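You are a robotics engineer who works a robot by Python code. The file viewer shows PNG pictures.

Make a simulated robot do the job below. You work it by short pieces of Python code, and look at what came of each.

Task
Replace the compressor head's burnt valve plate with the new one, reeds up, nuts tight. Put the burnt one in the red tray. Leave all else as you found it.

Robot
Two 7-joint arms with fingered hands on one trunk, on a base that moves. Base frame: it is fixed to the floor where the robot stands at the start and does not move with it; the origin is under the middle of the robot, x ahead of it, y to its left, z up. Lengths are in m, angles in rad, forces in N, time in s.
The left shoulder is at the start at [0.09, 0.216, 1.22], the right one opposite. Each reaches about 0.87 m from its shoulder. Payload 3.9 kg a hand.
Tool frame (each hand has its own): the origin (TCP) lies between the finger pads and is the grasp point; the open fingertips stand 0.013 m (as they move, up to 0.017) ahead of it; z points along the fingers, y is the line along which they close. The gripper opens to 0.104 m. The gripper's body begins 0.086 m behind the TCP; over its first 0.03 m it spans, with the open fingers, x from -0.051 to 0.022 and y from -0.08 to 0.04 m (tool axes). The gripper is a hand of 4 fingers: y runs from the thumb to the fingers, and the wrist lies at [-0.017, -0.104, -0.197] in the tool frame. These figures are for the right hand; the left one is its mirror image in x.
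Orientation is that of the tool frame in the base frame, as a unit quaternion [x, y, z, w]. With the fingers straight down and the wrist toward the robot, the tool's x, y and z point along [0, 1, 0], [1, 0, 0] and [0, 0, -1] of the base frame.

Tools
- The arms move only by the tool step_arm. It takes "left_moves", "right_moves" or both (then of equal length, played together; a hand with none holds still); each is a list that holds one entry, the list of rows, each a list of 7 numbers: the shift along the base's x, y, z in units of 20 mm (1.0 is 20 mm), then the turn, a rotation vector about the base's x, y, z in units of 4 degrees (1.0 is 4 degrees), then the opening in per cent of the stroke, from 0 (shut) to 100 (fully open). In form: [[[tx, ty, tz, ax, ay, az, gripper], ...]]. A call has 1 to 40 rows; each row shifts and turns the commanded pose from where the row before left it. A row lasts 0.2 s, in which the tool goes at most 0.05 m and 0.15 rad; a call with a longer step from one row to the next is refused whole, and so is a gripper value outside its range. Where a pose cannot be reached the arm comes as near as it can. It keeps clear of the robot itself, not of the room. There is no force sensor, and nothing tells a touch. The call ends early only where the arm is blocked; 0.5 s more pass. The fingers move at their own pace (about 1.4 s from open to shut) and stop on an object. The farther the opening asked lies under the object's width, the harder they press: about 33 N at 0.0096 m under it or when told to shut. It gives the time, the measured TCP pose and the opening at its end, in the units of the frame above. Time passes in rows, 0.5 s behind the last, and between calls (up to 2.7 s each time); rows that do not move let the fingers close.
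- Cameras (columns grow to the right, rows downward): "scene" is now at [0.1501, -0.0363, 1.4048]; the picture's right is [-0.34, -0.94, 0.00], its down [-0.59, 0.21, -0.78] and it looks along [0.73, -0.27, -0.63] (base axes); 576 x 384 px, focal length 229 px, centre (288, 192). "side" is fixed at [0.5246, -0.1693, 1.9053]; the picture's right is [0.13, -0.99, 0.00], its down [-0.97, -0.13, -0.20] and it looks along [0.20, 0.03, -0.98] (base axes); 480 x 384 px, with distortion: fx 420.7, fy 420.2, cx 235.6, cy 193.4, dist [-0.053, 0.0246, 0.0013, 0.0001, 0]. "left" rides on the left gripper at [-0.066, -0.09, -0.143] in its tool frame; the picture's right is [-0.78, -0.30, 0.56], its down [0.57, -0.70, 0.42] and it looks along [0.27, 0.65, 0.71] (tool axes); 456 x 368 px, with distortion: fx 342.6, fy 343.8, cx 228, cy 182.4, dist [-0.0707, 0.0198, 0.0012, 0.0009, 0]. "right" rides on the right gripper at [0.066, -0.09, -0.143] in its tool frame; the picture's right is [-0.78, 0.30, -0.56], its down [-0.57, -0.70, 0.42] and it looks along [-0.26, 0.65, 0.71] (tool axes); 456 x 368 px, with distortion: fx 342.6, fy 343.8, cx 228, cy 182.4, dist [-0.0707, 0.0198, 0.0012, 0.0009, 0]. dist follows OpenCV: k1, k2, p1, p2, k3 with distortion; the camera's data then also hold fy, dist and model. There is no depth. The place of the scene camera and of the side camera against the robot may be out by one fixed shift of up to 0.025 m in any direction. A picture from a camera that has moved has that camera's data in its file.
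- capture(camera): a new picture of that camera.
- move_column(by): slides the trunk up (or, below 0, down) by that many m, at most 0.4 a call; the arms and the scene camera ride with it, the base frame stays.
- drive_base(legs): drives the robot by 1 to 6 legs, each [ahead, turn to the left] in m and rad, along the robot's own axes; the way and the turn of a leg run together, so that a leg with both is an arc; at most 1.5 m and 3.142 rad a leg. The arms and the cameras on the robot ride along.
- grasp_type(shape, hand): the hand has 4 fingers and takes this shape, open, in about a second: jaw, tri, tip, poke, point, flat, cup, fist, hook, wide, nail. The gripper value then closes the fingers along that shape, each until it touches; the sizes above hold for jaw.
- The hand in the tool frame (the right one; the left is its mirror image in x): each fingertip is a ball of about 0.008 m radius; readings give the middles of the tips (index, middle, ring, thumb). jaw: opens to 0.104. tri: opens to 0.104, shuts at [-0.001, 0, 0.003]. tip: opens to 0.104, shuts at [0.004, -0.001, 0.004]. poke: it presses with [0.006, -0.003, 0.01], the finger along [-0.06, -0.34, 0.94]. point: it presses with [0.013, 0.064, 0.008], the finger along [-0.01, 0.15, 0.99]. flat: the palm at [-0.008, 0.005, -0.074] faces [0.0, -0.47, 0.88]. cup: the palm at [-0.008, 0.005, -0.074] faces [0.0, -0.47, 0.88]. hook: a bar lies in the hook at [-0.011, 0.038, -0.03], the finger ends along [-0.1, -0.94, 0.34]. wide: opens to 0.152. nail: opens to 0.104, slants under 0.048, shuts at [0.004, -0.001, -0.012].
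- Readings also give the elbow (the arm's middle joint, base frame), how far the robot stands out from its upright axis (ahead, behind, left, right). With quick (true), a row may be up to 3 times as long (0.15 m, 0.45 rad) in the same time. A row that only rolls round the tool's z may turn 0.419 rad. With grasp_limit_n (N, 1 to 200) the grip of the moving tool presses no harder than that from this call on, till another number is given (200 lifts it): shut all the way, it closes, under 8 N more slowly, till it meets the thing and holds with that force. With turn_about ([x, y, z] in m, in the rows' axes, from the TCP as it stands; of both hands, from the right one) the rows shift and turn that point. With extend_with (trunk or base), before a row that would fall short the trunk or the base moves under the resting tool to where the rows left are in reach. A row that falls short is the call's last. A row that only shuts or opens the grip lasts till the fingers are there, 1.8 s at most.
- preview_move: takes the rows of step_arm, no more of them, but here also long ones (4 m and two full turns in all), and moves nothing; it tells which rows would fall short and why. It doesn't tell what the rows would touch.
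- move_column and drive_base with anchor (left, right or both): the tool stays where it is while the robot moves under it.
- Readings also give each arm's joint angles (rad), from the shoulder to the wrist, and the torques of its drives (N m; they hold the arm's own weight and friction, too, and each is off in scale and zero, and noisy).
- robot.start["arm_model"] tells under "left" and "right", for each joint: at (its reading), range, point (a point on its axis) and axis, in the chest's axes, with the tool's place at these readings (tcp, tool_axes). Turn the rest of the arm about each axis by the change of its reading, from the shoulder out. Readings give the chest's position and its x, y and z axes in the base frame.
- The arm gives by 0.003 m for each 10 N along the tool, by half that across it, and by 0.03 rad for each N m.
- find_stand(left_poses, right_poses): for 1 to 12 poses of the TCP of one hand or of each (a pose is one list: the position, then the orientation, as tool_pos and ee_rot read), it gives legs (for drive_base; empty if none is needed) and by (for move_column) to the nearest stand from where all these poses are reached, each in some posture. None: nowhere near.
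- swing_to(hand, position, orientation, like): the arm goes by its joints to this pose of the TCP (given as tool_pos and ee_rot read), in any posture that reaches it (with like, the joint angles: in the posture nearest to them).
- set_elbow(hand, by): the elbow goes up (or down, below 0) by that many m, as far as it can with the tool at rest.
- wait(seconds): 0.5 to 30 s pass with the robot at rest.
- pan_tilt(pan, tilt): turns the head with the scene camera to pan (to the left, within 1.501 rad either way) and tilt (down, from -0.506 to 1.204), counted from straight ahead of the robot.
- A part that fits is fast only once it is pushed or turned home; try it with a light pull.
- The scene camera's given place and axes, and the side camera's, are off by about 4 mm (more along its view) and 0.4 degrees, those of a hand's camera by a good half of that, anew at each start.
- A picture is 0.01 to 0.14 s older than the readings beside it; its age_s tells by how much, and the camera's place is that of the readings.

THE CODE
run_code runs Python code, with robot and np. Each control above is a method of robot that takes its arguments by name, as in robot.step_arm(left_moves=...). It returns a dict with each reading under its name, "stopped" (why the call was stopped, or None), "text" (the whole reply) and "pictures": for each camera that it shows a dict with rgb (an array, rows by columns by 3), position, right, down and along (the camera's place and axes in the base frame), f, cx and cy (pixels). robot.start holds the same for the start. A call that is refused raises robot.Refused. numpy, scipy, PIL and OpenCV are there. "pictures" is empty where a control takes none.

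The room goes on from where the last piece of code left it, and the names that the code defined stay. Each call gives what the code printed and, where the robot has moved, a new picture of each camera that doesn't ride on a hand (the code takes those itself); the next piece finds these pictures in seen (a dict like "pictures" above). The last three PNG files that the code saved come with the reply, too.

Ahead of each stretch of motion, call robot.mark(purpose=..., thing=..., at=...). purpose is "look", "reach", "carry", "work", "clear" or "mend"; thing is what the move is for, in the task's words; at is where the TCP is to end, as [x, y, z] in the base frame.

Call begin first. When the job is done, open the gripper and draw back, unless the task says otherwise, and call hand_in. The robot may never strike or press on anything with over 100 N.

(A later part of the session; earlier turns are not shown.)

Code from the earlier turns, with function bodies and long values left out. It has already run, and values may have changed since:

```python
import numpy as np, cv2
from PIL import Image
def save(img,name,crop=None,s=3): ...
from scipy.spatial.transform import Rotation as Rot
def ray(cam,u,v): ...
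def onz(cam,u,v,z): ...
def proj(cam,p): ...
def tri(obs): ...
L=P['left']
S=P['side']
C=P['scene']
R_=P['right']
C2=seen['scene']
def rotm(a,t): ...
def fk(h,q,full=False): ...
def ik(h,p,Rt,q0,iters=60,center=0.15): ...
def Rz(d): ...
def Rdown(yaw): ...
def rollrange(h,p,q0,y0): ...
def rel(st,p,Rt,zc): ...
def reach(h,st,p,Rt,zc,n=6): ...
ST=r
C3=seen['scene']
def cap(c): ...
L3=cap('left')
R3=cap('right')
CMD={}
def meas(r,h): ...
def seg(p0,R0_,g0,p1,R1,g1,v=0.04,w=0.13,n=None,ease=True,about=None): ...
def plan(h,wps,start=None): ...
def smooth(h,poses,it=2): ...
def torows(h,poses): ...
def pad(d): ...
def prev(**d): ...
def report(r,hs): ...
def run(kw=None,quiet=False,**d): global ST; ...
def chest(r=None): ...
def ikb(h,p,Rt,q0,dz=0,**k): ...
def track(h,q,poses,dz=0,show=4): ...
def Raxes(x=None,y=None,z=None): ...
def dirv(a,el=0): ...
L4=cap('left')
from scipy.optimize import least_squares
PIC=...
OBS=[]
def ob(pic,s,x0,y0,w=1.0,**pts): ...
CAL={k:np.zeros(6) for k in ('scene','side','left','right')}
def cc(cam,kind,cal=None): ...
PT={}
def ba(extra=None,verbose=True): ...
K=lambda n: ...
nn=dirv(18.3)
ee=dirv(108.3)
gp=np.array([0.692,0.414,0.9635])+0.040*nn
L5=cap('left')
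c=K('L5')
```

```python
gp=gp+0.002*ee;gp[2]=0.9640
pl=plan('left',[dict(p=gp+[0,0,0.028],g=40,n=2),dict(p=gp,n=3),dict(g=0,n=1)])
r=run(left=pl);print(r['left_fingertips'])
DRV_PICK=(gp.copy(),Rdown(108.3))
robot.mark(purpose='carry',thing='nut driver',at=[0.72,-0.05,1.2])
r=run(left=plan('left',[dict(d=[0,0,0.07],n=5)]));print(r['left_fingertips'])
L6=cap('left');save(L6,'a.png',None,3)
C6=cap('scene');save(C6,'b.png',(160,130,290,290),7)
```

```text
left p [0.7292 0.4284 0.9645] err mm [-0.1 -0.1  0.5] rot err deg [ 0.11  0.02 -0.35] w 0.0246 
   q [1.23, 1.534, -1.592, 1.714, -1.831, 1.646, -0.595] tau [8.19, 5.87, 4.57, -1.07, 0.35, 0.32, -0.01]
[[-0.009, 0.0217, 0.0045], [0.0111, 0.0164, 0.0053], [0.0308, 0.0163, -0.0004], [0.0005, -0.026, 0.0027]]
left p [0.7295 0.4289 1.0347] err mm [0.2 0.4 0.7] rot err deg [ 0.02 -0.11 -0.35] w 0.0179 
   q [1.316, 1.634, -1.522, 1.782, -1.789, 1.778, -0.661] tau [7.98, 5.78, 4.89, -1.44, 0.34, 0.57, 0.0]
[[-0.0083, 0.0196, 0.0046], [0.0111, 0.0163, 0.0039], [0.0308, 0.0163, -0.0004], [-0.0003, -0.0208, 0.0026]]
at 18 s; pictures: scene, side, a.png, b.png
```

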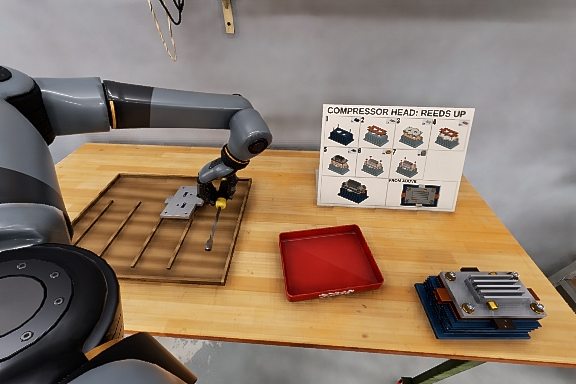

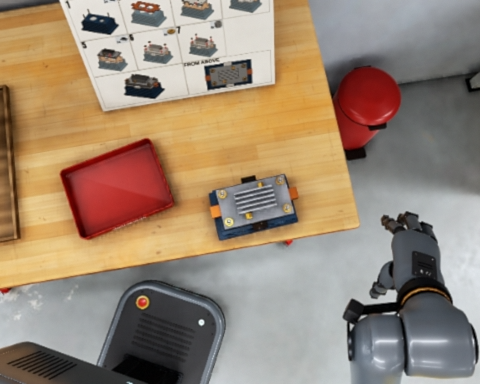

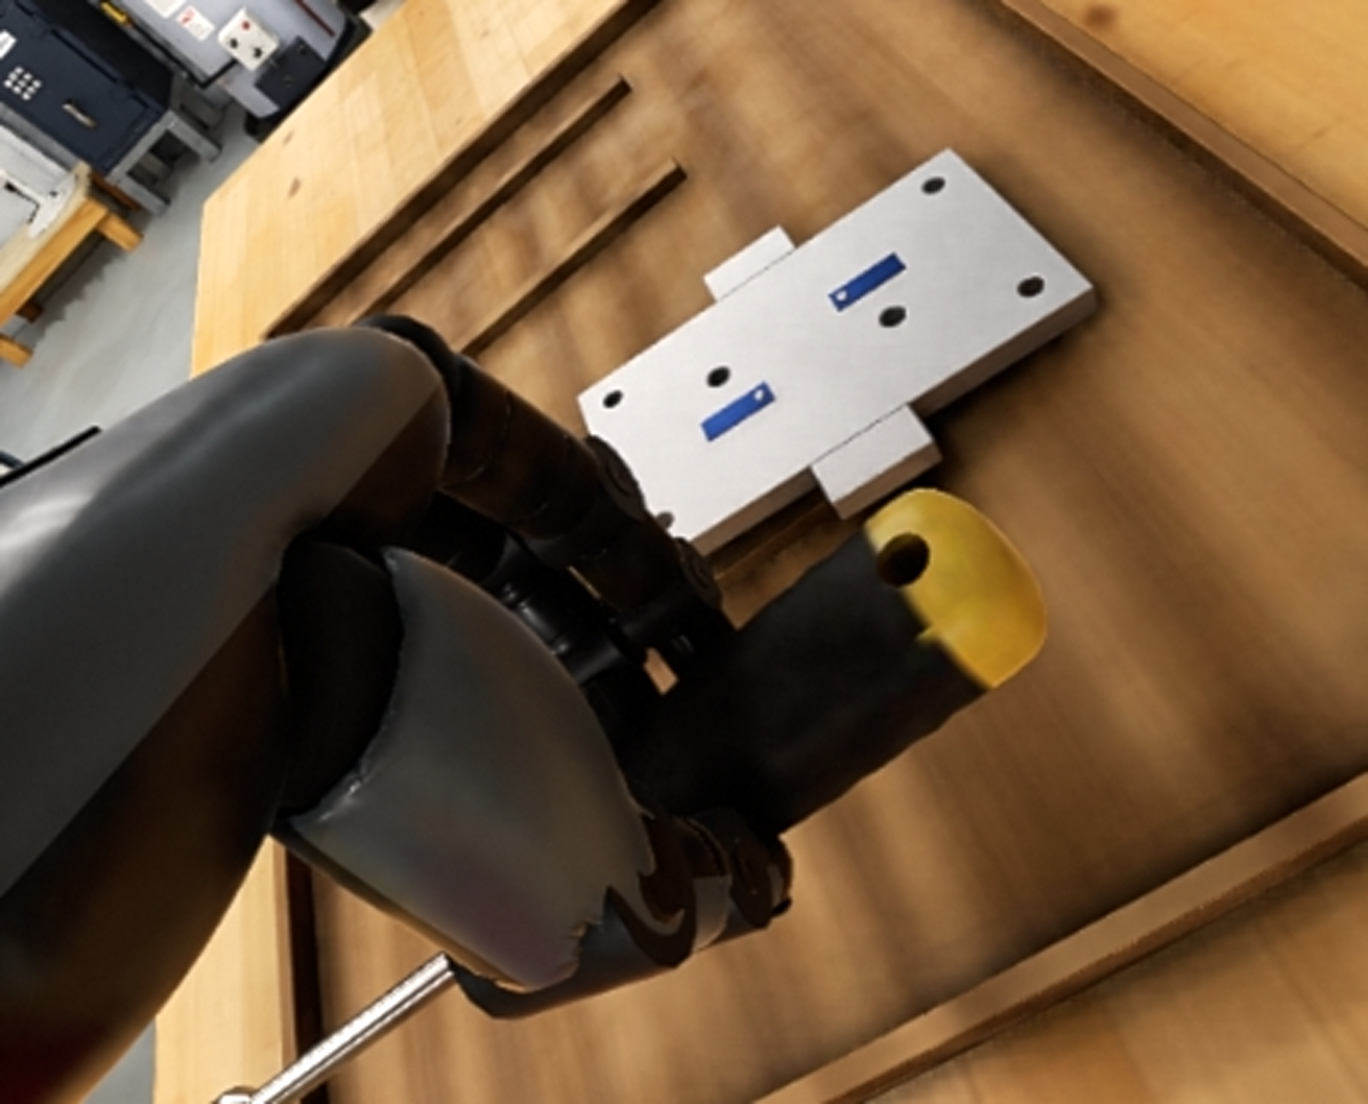

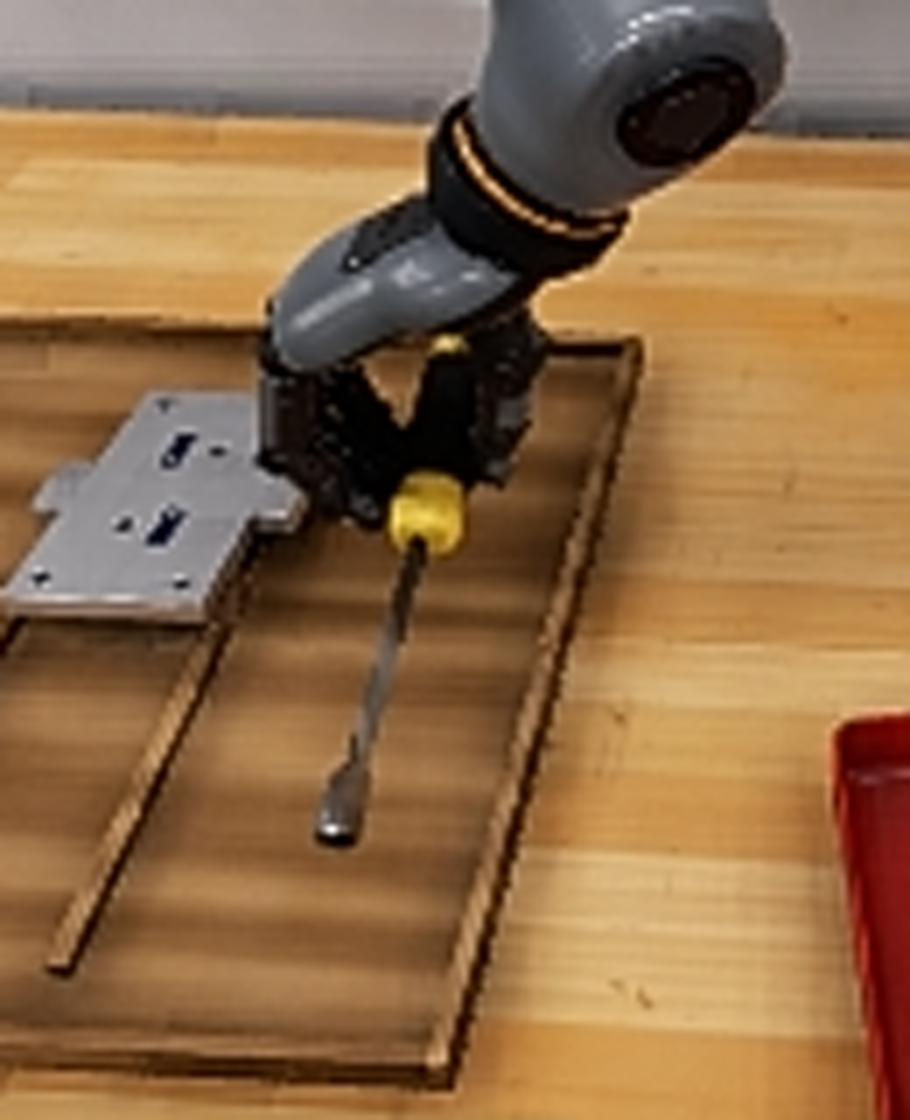

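```python
PIC['L6']=(L6,'left');PIC['C6']=(C6,'scene')
print('lying: butt',onz(K('L5'),1100/3,672/3,0.961),'socket end',onz(K('C3'),120+737/8,165+797/8,0.957),onz(K('C2'),150+972/8,100+603/8,0.957),'socket start',onz(K('L5'),400/3,1096/3,0.958))
def plane(c,pts):
    ds=np.array([ray(c,u,v)[1] for u,v in pts]);n=np.linalg.svd(ds)[2][-1];return n,n@c['position']
def line(planes):
    N=np.array([p[0] for p in planes]);b=np.array([p[1] for p in planes]);U,s,Vt=np.linalg.svd(N)
    d=Vt[-1];p=np.linalg.lstsq(np.vstack([N,d]),np.r_[b,0],rcond=None)[0];return p,d
def online(p,d,c,u,v):
    o,e=ray(c,u,v);t=np.linalg.lstsq(np.array([d,-e]).T,o-p,rcond=None)[0];return p+t[0]*d
pl1=plane(K('L6'),[(445/3,964/3),(255/3,1100/3),((862+988)/6,(528+690)/6)])
pl2=plane(K('C6'),[(160+338/7,130+832/7),(160+418/7,130+545/7),(160+370/7,130+720/7),(160+450/7,130+350/7)])
p,d=line([pl1,pl2]);
so=online(p,d,K('C6'),160+338/7,130+832/7);bu=online(p,d,K('L6'),1012/3,560/3)
pm,Rm=meas(ST,'left')
print(p,d,so,bu,np.linalg.norm(so-bu),'tool:',Rm.T@(so-pm),Rm.T@(bu-pm), 'angle planes',np.degrees(np.arccos(abs(pl1[0]@pl2[0]))))
```

```text
lying: butt [0.7903 0.4449 0.961 ] socket end [0.5733 0.3774 0.957 ] [0.5724 0.3751 0.957 ] socket start [0.5996 0.3845 0.958 ]
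[0.1048 0.1322 1.1048] [ 0.8865  0.442  -0.137 ] [0.5729 0.3655 1.0325] [0.7812 0.4694 1.0003] 0.23504153991297644 tool: [ 0.1686 -0.012   0.0019] [-0.0616  0.0226  0.0345] angle planes 12.054522908863854
at 18 s; pictures: none, as the robot has not moved
```

```python
NUT={k:PT['n'+k].copy() for k in ('FL','BL','BR','FR')}
c0,Rc0=chest()
def rr(h,p,dz,q0,y0):
    q,e=ikb(h,p,Rdown(y0),q0,dz,iters=150)
    if e>2e-3: return None
    out=[]
    for sg in (-1,1):
        qq=q.copy();y=y0
        while abs(y-y0)<300:
            q2,e=ikb(h,p,Rdown(y+sg*10),qq,dz,iters=25)
            if e>2e-3 or np.abs(q2-qq).max()>0.7:break
            qq=q2;y+=sg*10
        out.append(y)
    return out,np.round(q,2)
qr=np.array([0.9,1.2,-0.9,1.7,1.0,-1.3,0.])
for dz in (0.05,0.12,0.2):
    for k,p in NUT.items(): print(dz,k,rr('right',p+[0,0,0.2],dz,qr,70))
    for k,p in NUT.items(): print('   left',dz,k,rr('left',p,dz,np.array([1.9,0.1,-1.7,1.1,-1.7,1.2,-1.8]),-20))
```

```text
0.05 FL ([40, 190], array([ 0.85,  1.41, -0.42,  2.24,  2.03, -1.27, -0.36]))
0.05 BL ([-120, 170], array([ 1.  ,  1.18, -0.56,  2.07,  1.88, -1.34, -0.33]))
0.05 BR ([-140, 130], array([ 1.01,  1.23, -0.56,  1.72,  1.98, -1.46, -0.67]))
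0.05 FR ([-130, 140], array([ 0.84,  1.44, -0.43,  1.89,  2.11, -1.42, -0.71]))
   left 0.05 FL ([-70, 280], array([ 1.93,  0.33, -1.81,  1.68, -1.98,  1.04, -1.34]))
   left 0.05 BL ([-70, 110], array([ 1.86,  0.45, -1.81,  1.63, -2.  ,  0.98, -1.49]))
   left 0.05 BR ([-60, 20], array([ 1.78,  0.08, -1.75,  1.  , -1.83,  0.96, -1.82]))
   left 0.05 FR ([-70, 20], array([ 1.84,  0.01, -1.74,  1.06, -1.84,  1.02, -1.69]))
0.12 FL ([50, 240], array([ 0.72,  1.4 , -0.51,  2.29,  1.89, -1.14, -0.42]))
0.12 BL ([-110, 230], array([ 0.87,  1.18, -0.63,  2.11,  1.77, -1.23, -0.38]))
0.12 BR ([-130, 150], array([ 0.89,  1.22, -0.61,  1.76,  1.92, -1.35, -0.74]))
0.12 FR ([-120, 210], array([ 0.68,  1.4 , -0.44,  1.94,  2.02, -1.32, -0.76]))
   left 0.12 FL ([-80, 100], array([ 1.83,  0.21, -1.89,  1.59, -2.1 ,  0.99, -1.25]))
   left 0.12 BL ([-70, 90], array([ 1.76,  0.33, -1.89,  1.54, -2.12,  0.93, -1.4 ]))
   left 0.12 BR ([-60, 10], array([ 1.65, -0.02, -1.78,  0.87, -1.93,  0.89, -1.8 ]))
   left 0.12 FR ([-60, 10], array([ 1.7 , -0.09, -1.78,  0.94, -1.95,  0.96, -1.66]))
0.2 FL ([40, 240], array([ 0.62,  1.36, -0.65,  2.29,  1.72, -1.02, -0.47]))
0.2 BL ([-90, 230], array([ 0.76,  1.14, -0.74,  2.1 ,  1.63, -1.11, -0.45]))
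0.2 BR ([-120, 210], array([ 0.79,  1.18, -0.69,  1.76,  1.85, -1.22, -0.82]))
0.2 FR ([-110, 210], array([ 0.57,  1.34, -0.52,  1.94,  1.91, -1.2 , -0.84]))
   left 0.2 FL ([-160, 70], array([ 1.66,  0.09, -1.96,  1.43, -2.24,  0.96, -1.2 ]))
   left 0.2 BL ([-70, 70], array([ 1.6 ,  0.21, -1.95,  1.38, -2.26,  0.88, -1.33]))
   left 0.2 BR ([-50, 0], array([ 1.45, -0.17, -1.8 ,  0.61, -2.03,  0.8 , -1.85]))
   left 0.2 FR ([-60, -10], array([ 1.49, -0.23, -1.81,  0.7 , -2.09,  0.89, -1.69]))
at 18 s; pictures: none, as the robot has not moved
```

```python
def ikb(h,p,Rt,q0,dz=0,**k):
    c,Rc=chest()
    if np.ndim(dz): Rc=Rz(dz[1])@Rc;dz=dz[0]
    return ik(h,Rc.T@(np.array(p)-c-[0,0,dz]),Rc.T@Rt,q0,**k)
ql=np.array([1.9,0.1,-1.7,1.1,-1.7,1.2,-1.8])
for dz in [(0.12,-12),(0.12,-20),(0.16,-16)]:
    print(dz)
    for k,p in NUT.items(): print('  ',k,rr('right',p+[0,0,0.2],dz,qr,70),'  left',rr('left',p,dz,ql,-20))
    print('  plate',ikb('left',[0.729,0.582,0.96],Rdown(108),np.array([1.05,1.71,-1.5,1.42,-1.86,1.43,-1.02]),dz,iters=150))
    print('  drv',ikb('left',[0.729,0.428,0.964],Rdown(108),np.array([1.05,1.71,-1.5,1.42,-1.86,1.43,-1.02]),dz,iters=150))
    print('  table',ikb('left',[0.76,-0.05,0.94],Rdown(-20),ql,dz,iters=150))
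print('board top',tri([(K('C3'),323,104),(K('C'),405/4,50+157/4),(K('L'),173/3,263/3)]),tri([(K('C3'),476,108),(K('C'),925/4,50+88/4),(K('L3'),695/3,43/3)]))
for uv in [(149,138),(174,204),(82,240),(60,171)]: print('red',onz(K('S'),*uv,0.965))
```

```text
(0.12, -12)
   FL ([-120, 230], array([ 0.96,  1.03, -0.71,  2.13,  1.76, -1.28, -0.42]))   left ([-180, 270], array([ 1.78,  0.45, -1.93,  1.77, -2.17,  1.08, -1.11]))
   BL ([-130, 180], array([ 1.07,  0.84, -0.78,  1.92,  1.69, -1.31, -0.43]))   left ([-70, 280], array([ 1.68,  0.61, -1.89,  1.75, -2.23,  1.03, -1.28]))
   BR ([-140, 130], array([ 1.12,  0.87, -0.75,  1.55,  1.82, -1.42, -0.78]))   left ([-60, 40], array([ 1.65,  0.29, -1.84,  1.17, -2.  ,  0.94, -1.58]))
   FR ([-140, 160], array([ 1.  ,  1.06, -0.68,  1.77,  1.9 , -1.4 , -0.76]))   left ([-70, 40], array([ 1.71,  0.19, -1.85,  1.21, -1.99,  1.  , -1.46]))
  plate (array([ 0.5096,  1.705 , -1.3843,  1.3706, -1.808 ,  1.107 , -0.8219]), np.float64(1.1642122640642113e-05))
  drv (array([ 0.8239,  1.5821, -1.5451,  1.6211, -1.8768,  1.3562, -0.479 ]), np.float64(1.5714163332768116e-05))
  table (array([ 1.355 ,  0.7465, -1.85  ,  1.6006, -2.4944,  0.8664, -1.3979]), np.float64(6.957186826091976e-05))
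(0.12, -20)
   FL ([-130, 220], array([ 1.09,  0.81, -0.8 ,  2.  ,  1.73, -1.32, -0.46]))   left ([-80, 260], array([ 1.73,  0.62, -1.94,  1.9 , -2.22,  1.15, -1.05]))
   BL ([-130, 160], array([ 1.19,  0.64, -0.86,  1.77,  1.69, -1.33, -0.49]))   left ([-80, 280], array([ 1.61,  0.81, -1.87,  1.88, -2.3 ,  1.1 , -1.24]))
   BR ([-140, 120], array([ 1.25,  0.64, -0.82,  1.37,  1.79, -1.45, -0.84]))   left ([-70, 60], array([ 1.63,  0.5 , -1.85,  1.34, -2.07,  0.98, -1.47]))
   FR ([-140, 140], array([ 1.14,  0.83, -0.77,  1.62,  1.85, -1.44, -0.8 ]))   left ([-80, 60], array([ 1.69,  0.38, -1.87,  1.37, -2.04,  1.04, -1.35]))
  plate (array([ 0.2183,  1.8189, -1.2993,  1.388 , -1.6677,  0.9524, -0.8202]), np.float64(8.439779937741908e-06))
  drv (array([ 0.5425,  1.7426, -1.3844,  1.6757, -1.8288,  1.2564, -0.4647]), np.float64(1.3237678655940829e-05))
  table (array([ 1.245 ,  0.9575, -1.7777,  1.7332, -2.5727,  0.924 , -1.3645]), np.float64(7.819707735084907e-05))
(0.16, -16)
   FL ([-120, 230], array([ 0.96,  0.9 , -0.8 ,  2.06,  1.67, -1.26, -0.47]))   left ([-170, 260], array([ 1.69,  0.46, -1.98,  1.76, -2.26,  1.08, -1.03]))
   BL ([-120, 220], array([ 1.07,  0.72, -0.86,  1.84,  1.63, -1.27, -0.49]))   left ([-160, 280], array([ 1.59,  0.64, -1.92,  1.74, -2.33,  1.03, -1.2 ]))
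   BR ([-140, 130], array([ 1.13,  0.74, -0.82,  1.47,  1.77, -1.38, -0.84]))   left ([-70, 40], array([ 1.57,  0.33, -1.88,  1.18, -2.08,  0.92, -1.5 ]))
   FR ([-140, 200], array([ 1.02,  0.93, -0.77,  1.7 ,  1.83, -1.37, -0.81]))   left ([-70, 40], array([ 1.62,  0.22, -1.89,  1.21, -2.07,  0.99, -1.38]))
  plate (array([ 0.3855,  1.6497, -1.3915,  1.2747, -1.7663,  0.9975, -0.8012]), np.float64(1.0982938489505778e-05))
  drv (array([ 0.6791,  1.559 , -1.515 ,  1.5479, -1.8786,  1.2568, -0.4509]), np.float64(1.3857754235652996e-05))
  table (array([ 1.2566,  0.7651, -1.858 ,  1.5605, -2.5931,  0.8516, -1.3194]), np.float64(8.541789534401948e-05))
board top (array([1.0194, 0.2378, 1.2037]), [0.0018492714128334495, 0.0028410991530992023, 0.002013412116863588]) (array([ 1.1358, -0.1649,  1.2045]), [0.0007787242193648899, 0.0005433491074199756, 0.0005434383793253368])
red [0.8148 0.0677 0.965 ]
red [ 0.6685 -0.0147  0.965 ]
red [0.562  0.1756 0.965 ]
red [0.7107 0.2581 0.965 ]
at 18 s; pictures: none, as the robot has not moved
```

```python
robot.mark(purpose='carry',thing='nut driver',at=[0.72,-0.05,1.27])
r=robot.move_column(by=0.13)
r=robot.drive_base(legs=[[0,-0.245]])
r=robot.grasp_type(shape='tri',hand='right');ST=r
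print(r['text'])
for h in ('left','right'):
    p,Rm=meas(ST,h);CMD[h][0]=p;CMD[h][1]=Rm
qL=np.array(ST['left_joint angles']);qR=np.array(ST['right_joint angles'])
for pos,az,el in [([0.74,-0.06,1.27],-60,0),([0.74,-0.06,1.27],-45,0),([0.76,-0.04,1.25],-60,-20),([0.76,-0.04,1.25],-30,-20)]:
    print(pos,az,el)
    track('left',qL,plan('left',[dict(p=pos,R=Raxes(x=[0,0,-1],z=dirv(az,el)))]),show=6)
```

```text
clock: 22.6
left_tool_pos: [0.7992, 0.2963, 1.1638]
left_ee_rot: [-0.036, 0.999, 0.0, 0.001]
left_width: 0.0173
left_shape: jaw
left_fingertips: [[-0.0083, 0.0196, 0.0046], [0.0111, 0.0163, 0.0039], [0.0308, 0.0151, 0.0], [-0.0001, -0.0222, 0.0041]]
left_joint angles: [1.346, 1.634, -1.557, 1.782, -1.784, 1.772, -0.66]
left_joint torques: [8.29, 5.52, 4.72, -1.55, 0.33, 0.56, -0.05]
left_elbow: [0.5914, 0.4378, 1.4845]
right_tool_pos: [0.4609, -0.4819, 1.3416]
right_ee_rot: [0.842, 0.54, 0.0, 0.0]
right_width: 0.104
right_shape: tri
right_fingertips: [[0.012, 0.0584, 0.0029], [-0.0107, 0.0599, 0.0041], [-0.0288, -0.0074, -0.0495], [-0.0001, -0.0599, 0.0009]]
right_joint angles: [0.152, 0.976, 0.531, 2.304, 1.119, -1.878, 0.398]
right_joint torques: [9.64, 11.04, 4.99, 2.15, -0.94, 0.98, 0.09]
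right_elbow: [0.1441, -0.4046, 1.2649]
trunk travel left (down, up): [-0.859, 0.081]
robot x, y, heading: [0.223, 0.0735, -0.43]
stands out: [0.564, 0.244, 0.559, 0.546]
chest position: [0.2207, 0.0756, 1.4064]
chest axes: [[0.9086, -0.4176, -0.0002], [0.4176, 0.9086, -0.0003], [0.0003, 0.0002, 1.0]]
head pan, tilt: [0.548, 0.749]
[0.74, -0.06, 1.27] -60 0
   5 [ 1.42  1.73 -1.51  2.16 -1.94  1.56 -0.39] 0.0
   11 [ 1.39  1.56 -1.46  2.48 -2.55  1.48  0.1 ] 0.0228
   12 [ 1.42  1.5  -1.52  2.48 -2.69  1.51  0.18] 0.0391
   13 [ 1.49  1.42 -1.63  2.48 -2.81  1.54  0.27] 0.0434
   14 [ 1.74  1.27 -1.91  2.48 -2.83  1.57  0.47] 0.0351
   15 [ 2.03  0.98 -2.21  2.46 -2.83  1.6   0.78] 0.0105
   17 [ 2.28  0.44 -2.43  2.34 -2.69  1.63  1.27] 0.0
   19 [ 2.37  0.12 -2.51  2.25 -2.56  1.61  1.52] 0.0
[0.74, -0.06, 1.27] -45 0
   5 [ 1.44  1.67 -1.53  2.17 -1.97  1.62 -0.29] 0.0
   11 [ 1.76  1.26 -1.83  2.42 -2.47  1.69  0.41] 0.0
   17 [ 2.32  0.22 -2.36  2.16 -2.29  1.64  1.31] 0.0
   18 [ 2.34  0.15 -2.38  2.13 -2.27  1.64  1.35] 0.0
[0.76, -0.04, 1.25] -60 -20
   5 [ 1.43  1.69 -1.52  2.16 -1.97  1.56 -0.43] 0.0
   11 [ 1.42  1.5  -1.47  2.45 -2.56  1.42 -0.08] 0.0001
   14 [ 1.52  1.36 -1.63  2.46 -2.83  1.41  0.08] 0.016
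   15 [ 1.66  1.29 -1.79  2.45 -2.83  1.42  0.18] 0.0428
   16 [ 1.85  1.18 -2.    2.43 -2.83  1.42  0.33] 0.0471
[0.76, -0.04, 1.25] -30 -20
   5 [ 1.59  1.5  -1.66  2.16 -2.01  1.69 -0.13] 0.0
   11 [ 2.11  0.72 -2.11  2.13 -2.16  1.66  0.66] 0.0
   13 [ 2.2   0.53 -2.18  2.06 -2.13  1.63  0.8 ] 0.0
at 23 s; pictures: scene, side
```

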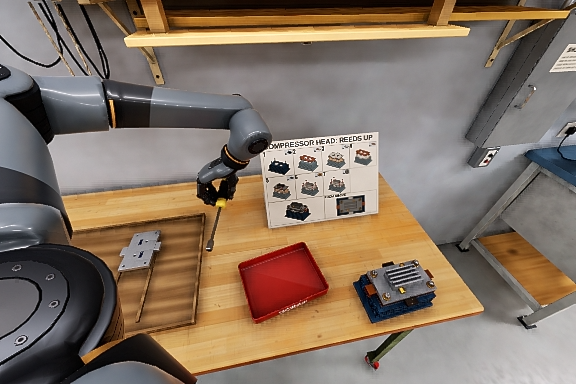

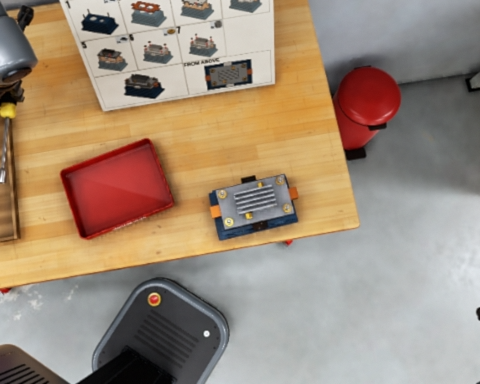

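```python
HO_L=(np.array([0.76,-0.03,1.25]),Raxes(x=[0,0,-1],z=dirv(-32)))
pl=plan('left',[dict(p=HO_L[0],R=HO_L[1],n=22)])
pr=plan('right',[dict(p=HO_L[0]+[0,0,0.063+0.05],R=Rdown(100),g=60,n=26)])
r=prev(left=pl,right=pr)
track('left',qL,pl,show=6);track('right',qR,pr,show=6)
for p,Rm,g in pl[::3]: print(p,p+Rm@[0.165,0,0])
```

```text
every row is in reach
left fingertips at the last pose, as now bent (base frame): [[0.774, -0.017, 1.258], [0.772, -0.019, 1.239], [0.768, -0.018, 1.219], [0.751, -0.051, 1.25]]
right fingertips at the last pose, as now bent (base frame): [[0.738, 0.027, 1.36], [0.76, 0.032, 1.359], [0.791, -0.031, 1.413], [0.77, -0.088, 1.362]]
   5 [ 1.44  1.65 -1.56  2.08 -1.93  1.67 -0.33] 0.0
   11 [ 1.7   1.35 -1.8   2.32 -2.3   1.71  0.3 ] 0.0
   17 [ 2.18  0.47 -2.32  2.14 -2.21  1.68  1.12] 0.0
   21 [ 2.23  0.17 -2.39  2.   -2.12  1.7   1.31] 0.0001
   5 [-0.19  1.56  0.6   2.31  1.64 -1.27  0.35] 0.0
   11 [-0.59  2.24  0.92  2.08  2.35 -0.83 -0.26] 0.0
   15 [-1.    2.54  1.38  1.77  2.53 -0.96 -0.63] 0.0266
   16 [-1.08  2.54  1.47  1.69  2.53 -1.02 -0.7 ] 0.0879
   17 [-1.12  2.54  1.53  1.62  2.54 -1.07 -0.78] 0.1489
   18 [-1.12  2.54  1.57  1.56  2.56 -1.11 -0.85] 0.2076
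   19 [-1.12  2.54  1.58  1.5   2.59 -1.15 -0.92] 0.2608
   20 [-1.12  2.54  1.6   1.46  2.61 -1.19 -0.98] 0.3085
   21 [-1.12  2.54  1.61  1.42  2.63 -1.22 -1.03] 0.3508
   22 [-1.12  2.54  1.62  1.39  2.64 -1.25 -1.08] 0.3874
   23 [-1.12  2.54  1.63  1.36  2.65 -1.27 -1.12] 0.4183
   24 [-1.12  2.54  1.63  1.34  2.66 -1.29 -1.15] 0.4431
   25 [-1.12  2.54  1.64  1.33  2.66 -1.3  -1.17] 0.4617
[0.7984 0.2898 1.1655] [0.6338 0.2795 1.1602]
[0.7945 0.2571 1.1742] [0.6323 0.2542 1.1437]
[0.7887 0.2092 1.1868] [0.6377 0.215  1.1207]
[0.782  0.1528 1.2017] [0.6546 0.1649 1.0976]
[0.7749 0.0942 1.2172] [0.6822 0.1078 1.0814]
[0.7684 0.0399 1.2315] [0.7143 0.0503 1.076 ]
[ 0.7632 -0.0037  1.243 ] [0.7426 0.001  1.0794]
[ 0.76 -0.03  1.25] [ 0.76  -0.03   1.085]
at 23 s; pictures: scene, side
```

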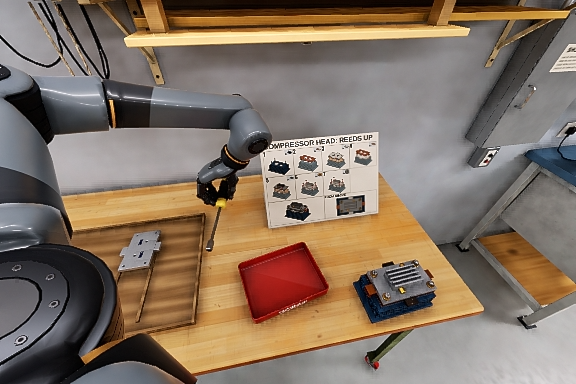

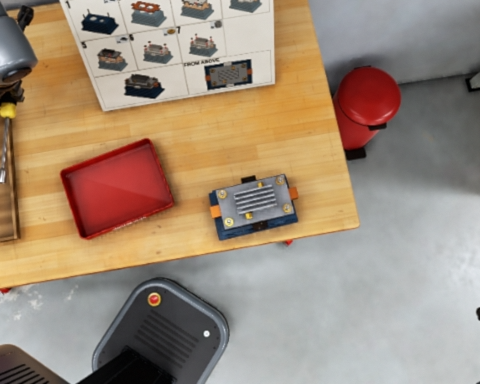

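```python
def ss(s): s=np.clip(s,0,1);return 0.35*s+0.65*(3*s*s-2*s**3)
def blend(h,p1,R1,n,g=None,pt=(0,1),rt=(0,1),zt=None,yaw=None,start=None,lift=0):
    p0,Ra,g0=start or CMD[h];g=g0 if g is None else g;p1=np.array(p1,float);out=[]
    if yaw is None: rv=Rot.from_matrix(R1@Ra.T).as_rotvec()
    else: rv=Rot.from_matrix(Rz(-yaw)@R1@Ra.T).as_rotvec()
    zt=zt or pt
    for i in range(1,n+1):
        s=i/n;a=ss((s-pt[0])/(pt[1]-pt[0]));b=ss((s-rt[0])/(rt[1]-rt[0]));c=ss((s-zt[0])/(zt[1]-zt[0]))
        p=p0+(p1-p0)*[a,a,c];p[2]+=lift*np.sin(np.pi*s)
        out.append((p,Rz((yaw or 0)*b)@Rot.from_rotvec(rv*b).as_matrix()@Ra,g))
    return out
pr=blend('right',HO_L[0]+[0,0,0.113],Rdown(100),32,g=60,pt=(0,0.85),rt=(0.3,1))
track('right',qR,pr,show=6)
r=robot.preview_move(left_moves=[torows('left',pl+[pl[-1]]*10)],right_moves=[torows('right',pr)]);print(r['text'])
if 'every row' in r['text']:
    robot.mark(purpose='carry',thing='nut driver',at=HO_L[0].tolist())
    r=run(left=pl,right=pr)
    L7=cap('left');R7=cap('right');C7=cap('scene');S7=cap('side')
    save(L7,'a.png',None,3);save(R7,'b.png',None,3)
```

```text
5 [-0.27  1.61  0.63  2.39  1.43 -1.33  0.8 ] 0.0001
   11 [-0.33  2.23  0.69  2.37  1.63 -0.92  1.09] 0.0
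   17 [-0.82  2.54  1.24  2.05  1.92 -0.73  0.54] 0.0301
   18 [-0.91  2.54  1.33  1.97  1.98 -0.74  0.38] 0.0712
   19 [-0.98  2.54  1.41  1.9   2.06 -0.76  0.21] 0.1171
   20 [-1.03  2.54  1.47  1.82  2.15 -0.79  0.03] 0.1647
   21 [-1.06  2.54  1.52  1.75  2.23 -0.83 -0.14] 0.212
   22 [-1.09  2.54  1.55  1.68  2.31 -0.87 -0.3 ] 0.2577
   23 [-1.11  2.54  1.58  1.61  2.38 -0.92 -0.45] 0.3006
   24 [-1.12  2.54  1.6   1.55  2.44 -0.98 -0.59] 0.3397
   25 [-1.12  2.54  1.62  1.5   2.5  -1.03 -0.71] 0.3747
   26 [-1.12  2.54  1.63  1.45  2.54 -1.09 -0.82] 0.4043
   27 [-1.12  2.54  1.63  1.42  2.58 -1.14 -0.92] 0.4212
   28 [-1.12  2.54  1.63  1.39  2.61 -1.2  -1.01] 0.4344
   29 [-1.12  2.54  1.64  1.36  2.63 -1.24 -1.08] 0.4458
   30 [-1.12  2.54  1.64  1.34  2.65 -1.28 -1.13] 0.4549
   31 [-1.12  2.54  1.64  1.33  2.66 -1.3  -1.17] 0.4617
every row is in reach
left fingertips at the last pose, as now bent (base frame): [[0.774, -0.017, 1.258], [0.772, -0.019, 1.239], [0.768, -0.018, 1.219], [0.751, -0.051, 1.25]]
right fingertips at the last pose, as now bent (base frame): [[0.738, 0.027, 1.36], [0.761, 0.032, 1.359], [0.791, -0.031, 1.413], [0.771, -0.088, 1.362]]
left p [ 0.7606 -0.0322  1.2511] err mm [ 0.6 -2.2  1.1] rot err deg [-0.13  0.12 -0.02] w 0.0172 
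   q [1.92, 0.531, -2.122, 2.072, -2.529, 2.007, 0.991] tau [10.08, 4.96, 2.22, -1.24, -0.26, 0.96, -0.07]
right p [ 0.7616 -0.0308  1.3625] err mm [ 1.6 -0.8 -0.5] rot err deg [ 0.34  0.03 -0.02] w 0.0639 
   q [1.524, 0.239, -0.635, 1.115, 1.787, -1.756, -0.922] tau [22.39, 5.1, 5.93, 3.25, -0.06, 0.45, 0.09]
at 29 s; pictures: scene, side, a.png, b.png
```

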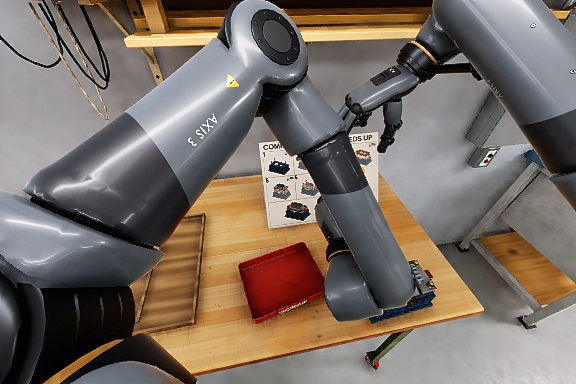

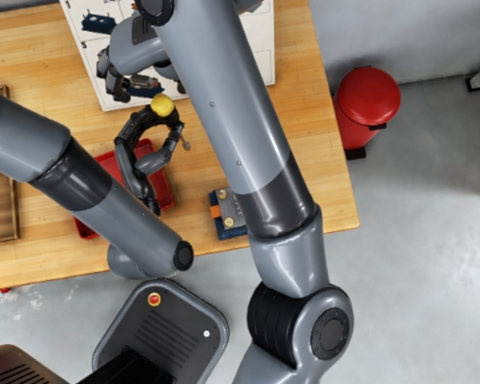

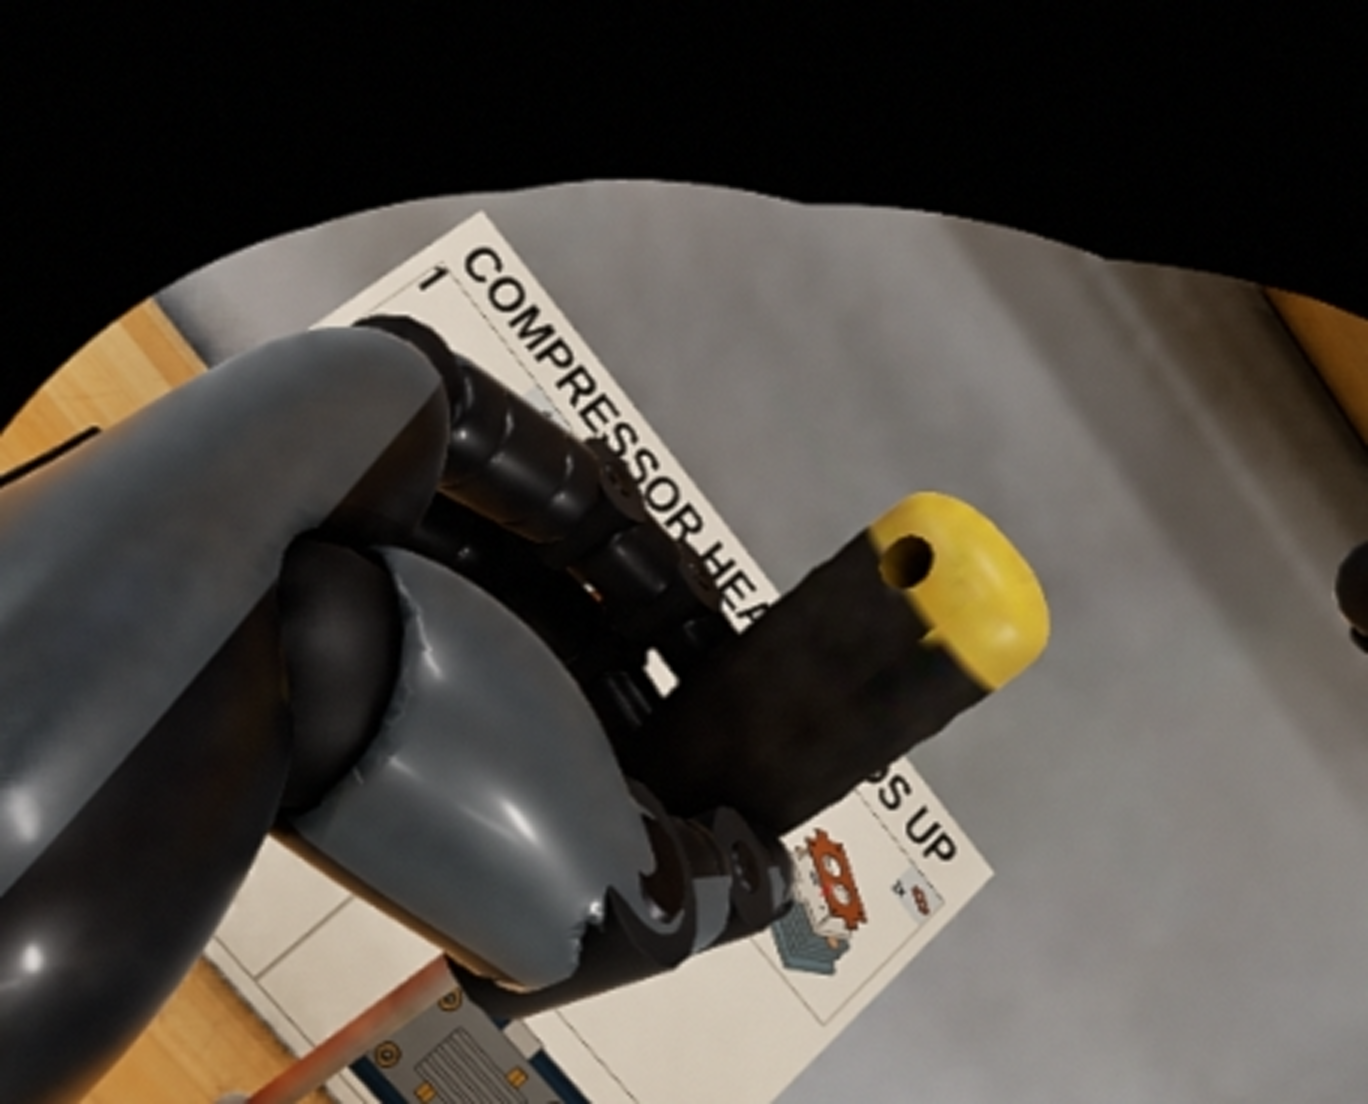

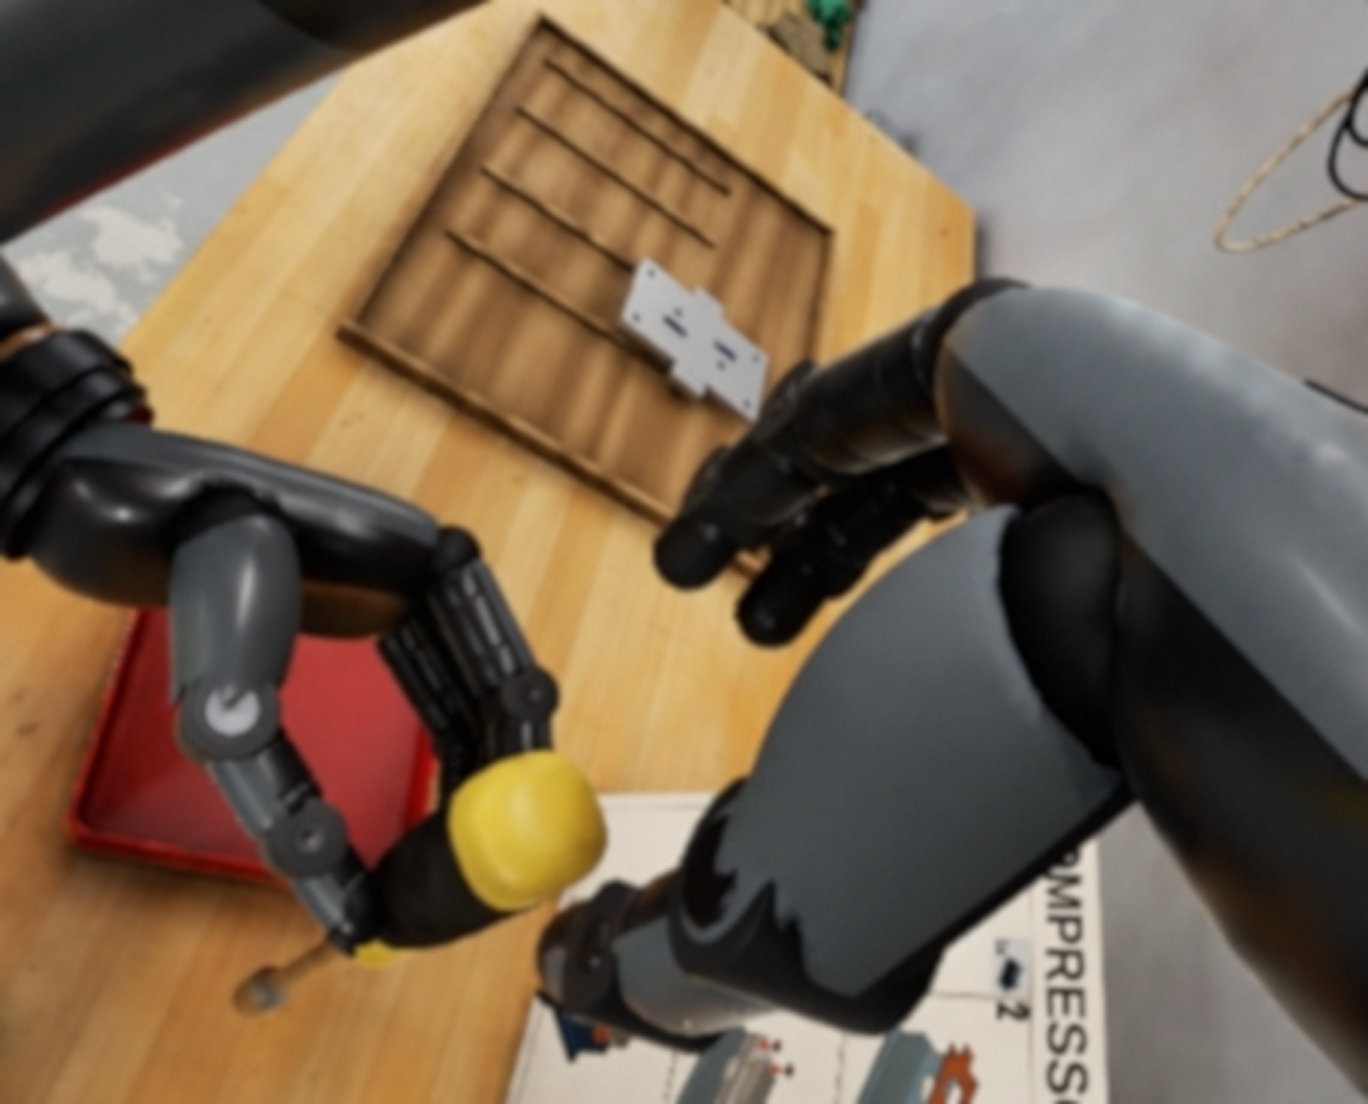

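```python
PIC.update(L7=(L7,'left'),R7=(R7,'right'),S7=(S7,'side'),C7=(C7,'scene'))
ob('R7',3,0,0,0.7,pA=(645,257),pB=(767,347),pD=(621,318),hA=(651,273),hB=(757,359),hC=(747,404),hD=(636,318),trN=(337,328),rail2=(713,241),rail1=(728,187))
ob('L7',3,0,0,bTL=(482,210),bTR=(994,873));ob('L',3,0,0,bTL=(173,263));ob('L3',3,0,0,bTR=(695,43));ob('C3',1,0,0,0.5,bTL=(323,104),bTR=(476,108))
ba(verbose=False);print({k:(np.round(v[:3]*1e3,1),np.round(np.degrees(v[3:]),2)) for k,v in CAL.items()})
pl1=plane(K('L7'),[(447/3,966/3),(255/3,1098/3),((866+990)/6,(530+690)/6)])
pl2=plane(K('R7'),[(262/3,990/3),(330/3,951/3),(527/3,830/3)])
p,d=line([pl1,pl2]);d=d*np.sign(-d[2])
so=online(p,d,K('R7'),255/3,994/3);bu=online(p,d,K('L7'),1012/3,560/3)
print(d,so,bu,np.linalg.norm(so-bu),np.degrees(np.arccos(abs(pl1[0]@pl2[0]))))
print('side proj',proj(K('S7'),bu),proj(K('S7'),so))
pm,Rm=meas(ST,'left');print('tool:',Rm.T@(so-pm),Rm.T@(bu-pm))
a=R7['rgb'];save(a,'a.png',(60,230,220,350),8)
save(S7,'b.png',(130,80,210,160),12)
# top view of the butt, rectified
def ortho(c,img,ctr,ax,ay,half,res=0.0001):
    n=int(2*half/res);g=(np.arange(n)+0.5)*res-half
    X,Y=np.meshgrid(g,g);Pw=ctr+X.reshape(-1,1)*ax+Y.reshape(-1,1)*ay
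    uv=proj(c,Pw).reshape(n,n,2).astype(np.float32)-0.5
    return cv2.remap(img,uv[...,0],uv[...,1],cv2.INTER_CUBIC)
Image.fromarray(ortho(K('R7'),a,bu+d*0.008,np.array([0,-1,0]),np.array([-1,0,0]),0.04)).save('c.png')
```

```text
{'scene': (array([ 1.7,  5.6, 10.2]), array([ 0.02, -0.05, -0.01])), 'side': (array([ 2.3,  2.8, 10.9]), array([-0.21,  0.06, -0.18])), 'left': (array([-0.9, -0.7, -1.3]), array([ 0.06, -0.24, -0.12])), 'right': (array([-0.1,  0.9,  0. ]), array([-0.05, -0.1 ,  0.03]))}
[ 0.0196 -0.0487 -0.9986] [ 0.7661 -0.0418  1.0793] [ 0.7615 -0.0304  1.3125] 0.23354135792490496 67.27494151783246
side proj [161.44   103.3278] [186.9869 148.7441]
tool: [ 0.1718 -0.0047  0.0098] [-0.0614  0.0018 -0.0002]
at 29 s; pictures: a.png, b.png, c.png
```

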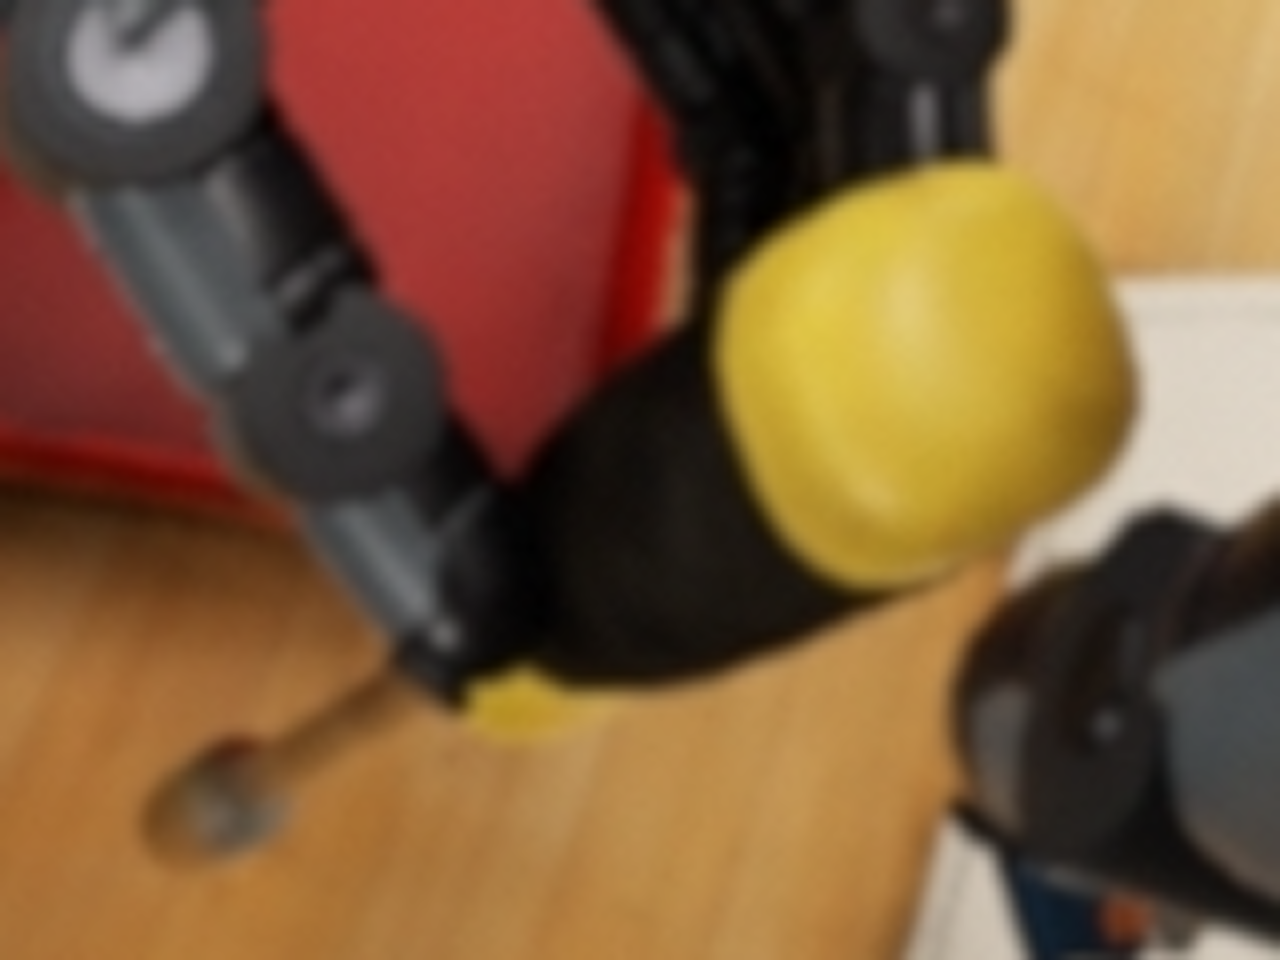

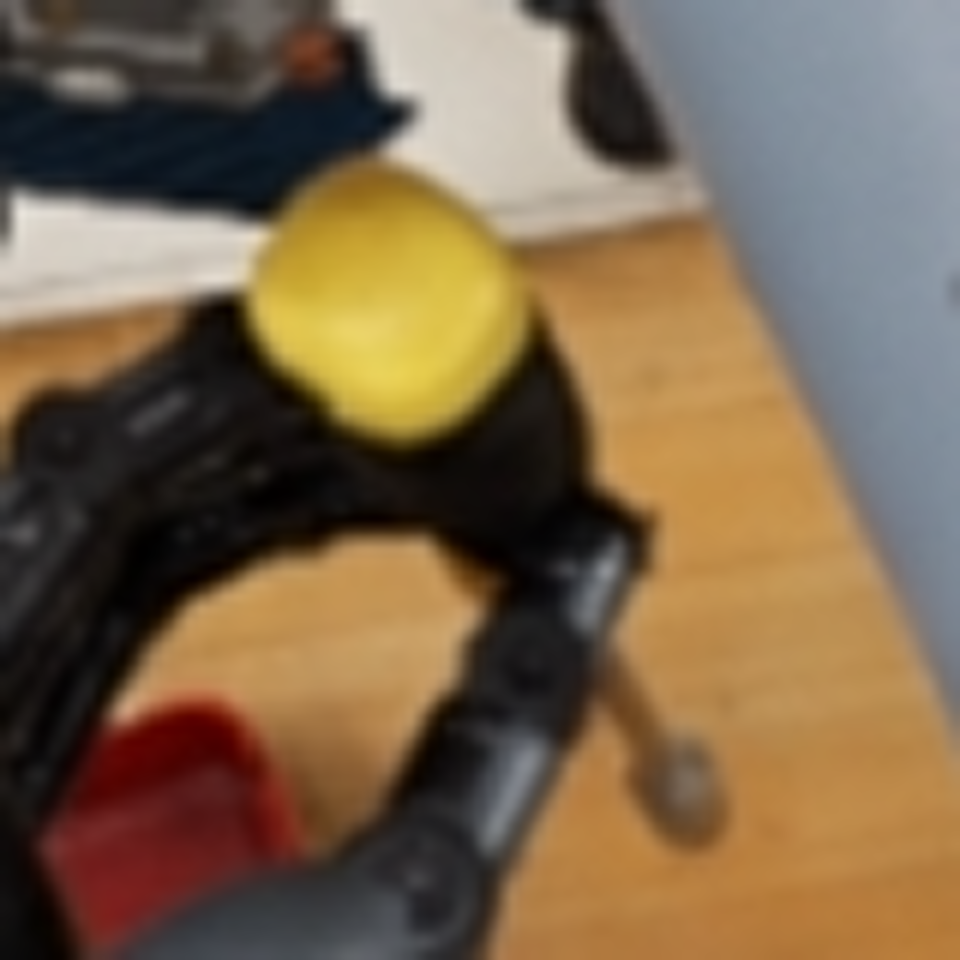

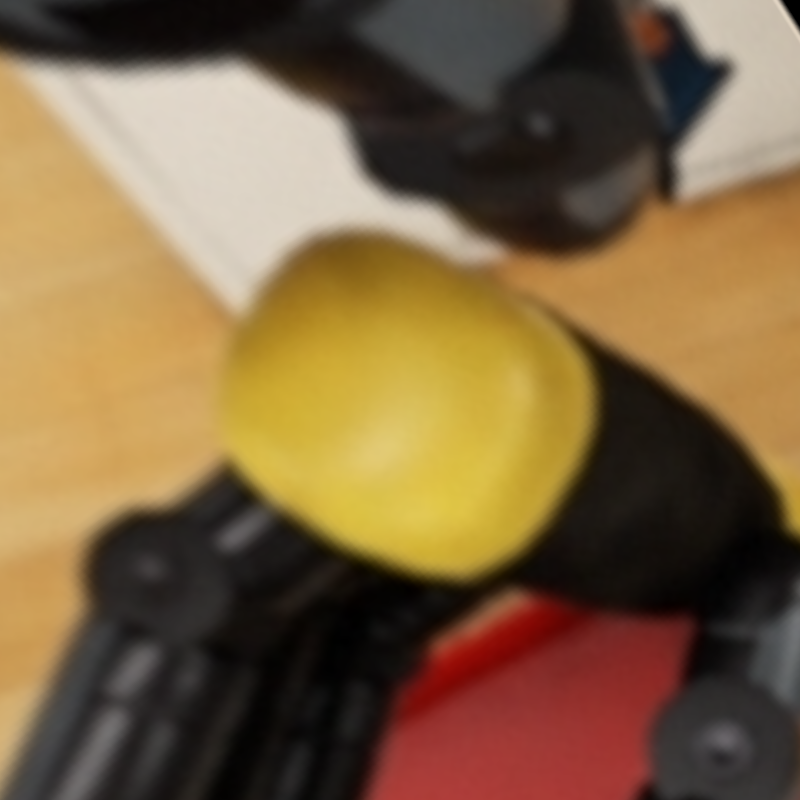

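```python
HO_R=(bu+0.027*d,Raxes(y=dirv(58),z=d))
pr=blend('right',bu-0.02*d,HO_R[1],9,g=50)
pr+=plan('right',[dict(p=HO_R[0],n=4),dict(g=0,n=1)],start=pr[-1])
r=prev(right=pr)
if 'every row' in r['text']:
    robot.mark(purpose='reach',thing='nut driver',at=HO_R[0].tolist())
    r=run(right=pr);print(r['right_fingertips'],r['left_fingertips'])
    L8=cap('left');R8=cap('right');save(L8,'a.png',None,3);save(R8,'b.png',None,3)
```

```text
every row is in reach
right fingertips at the last pose, as now bent (base frame): [[0.775, 0.007, 1.28], [0.793, -0.004, 1.281], [0.783, -0.05, 1.341], [0.742, -0.065, 1.284]]
right p [ 0.7637 -0.0306  1.2845] err mm [ 1.7  1.1 -1. ] rot err deg [ 0.11  0.1  -0.01] w 0.0243 
   q [1.258, 0.436, -0.826, 1.665, 1.365, -1.361, -0.117] tau [20.44, 3.45, 8.14, 3.13, -0.94, 1.34, 0.13]
[[0.0078, 0.0189, 0.0045], [-0.0122, 0.0187, 0.0036], [-0.0305, -0.0069, -0.0566], [0.0005, -0.0219, 0.0032]] [[-0.0075, 0.019, 0.0045], [0.011, 0.0154, 0.0045], [0.0317, 0.0139, -0.0001], [-0.0001, -0.0222, 0.0041]]
at 34 s; pictures: scene, side, a.png, b.png
```

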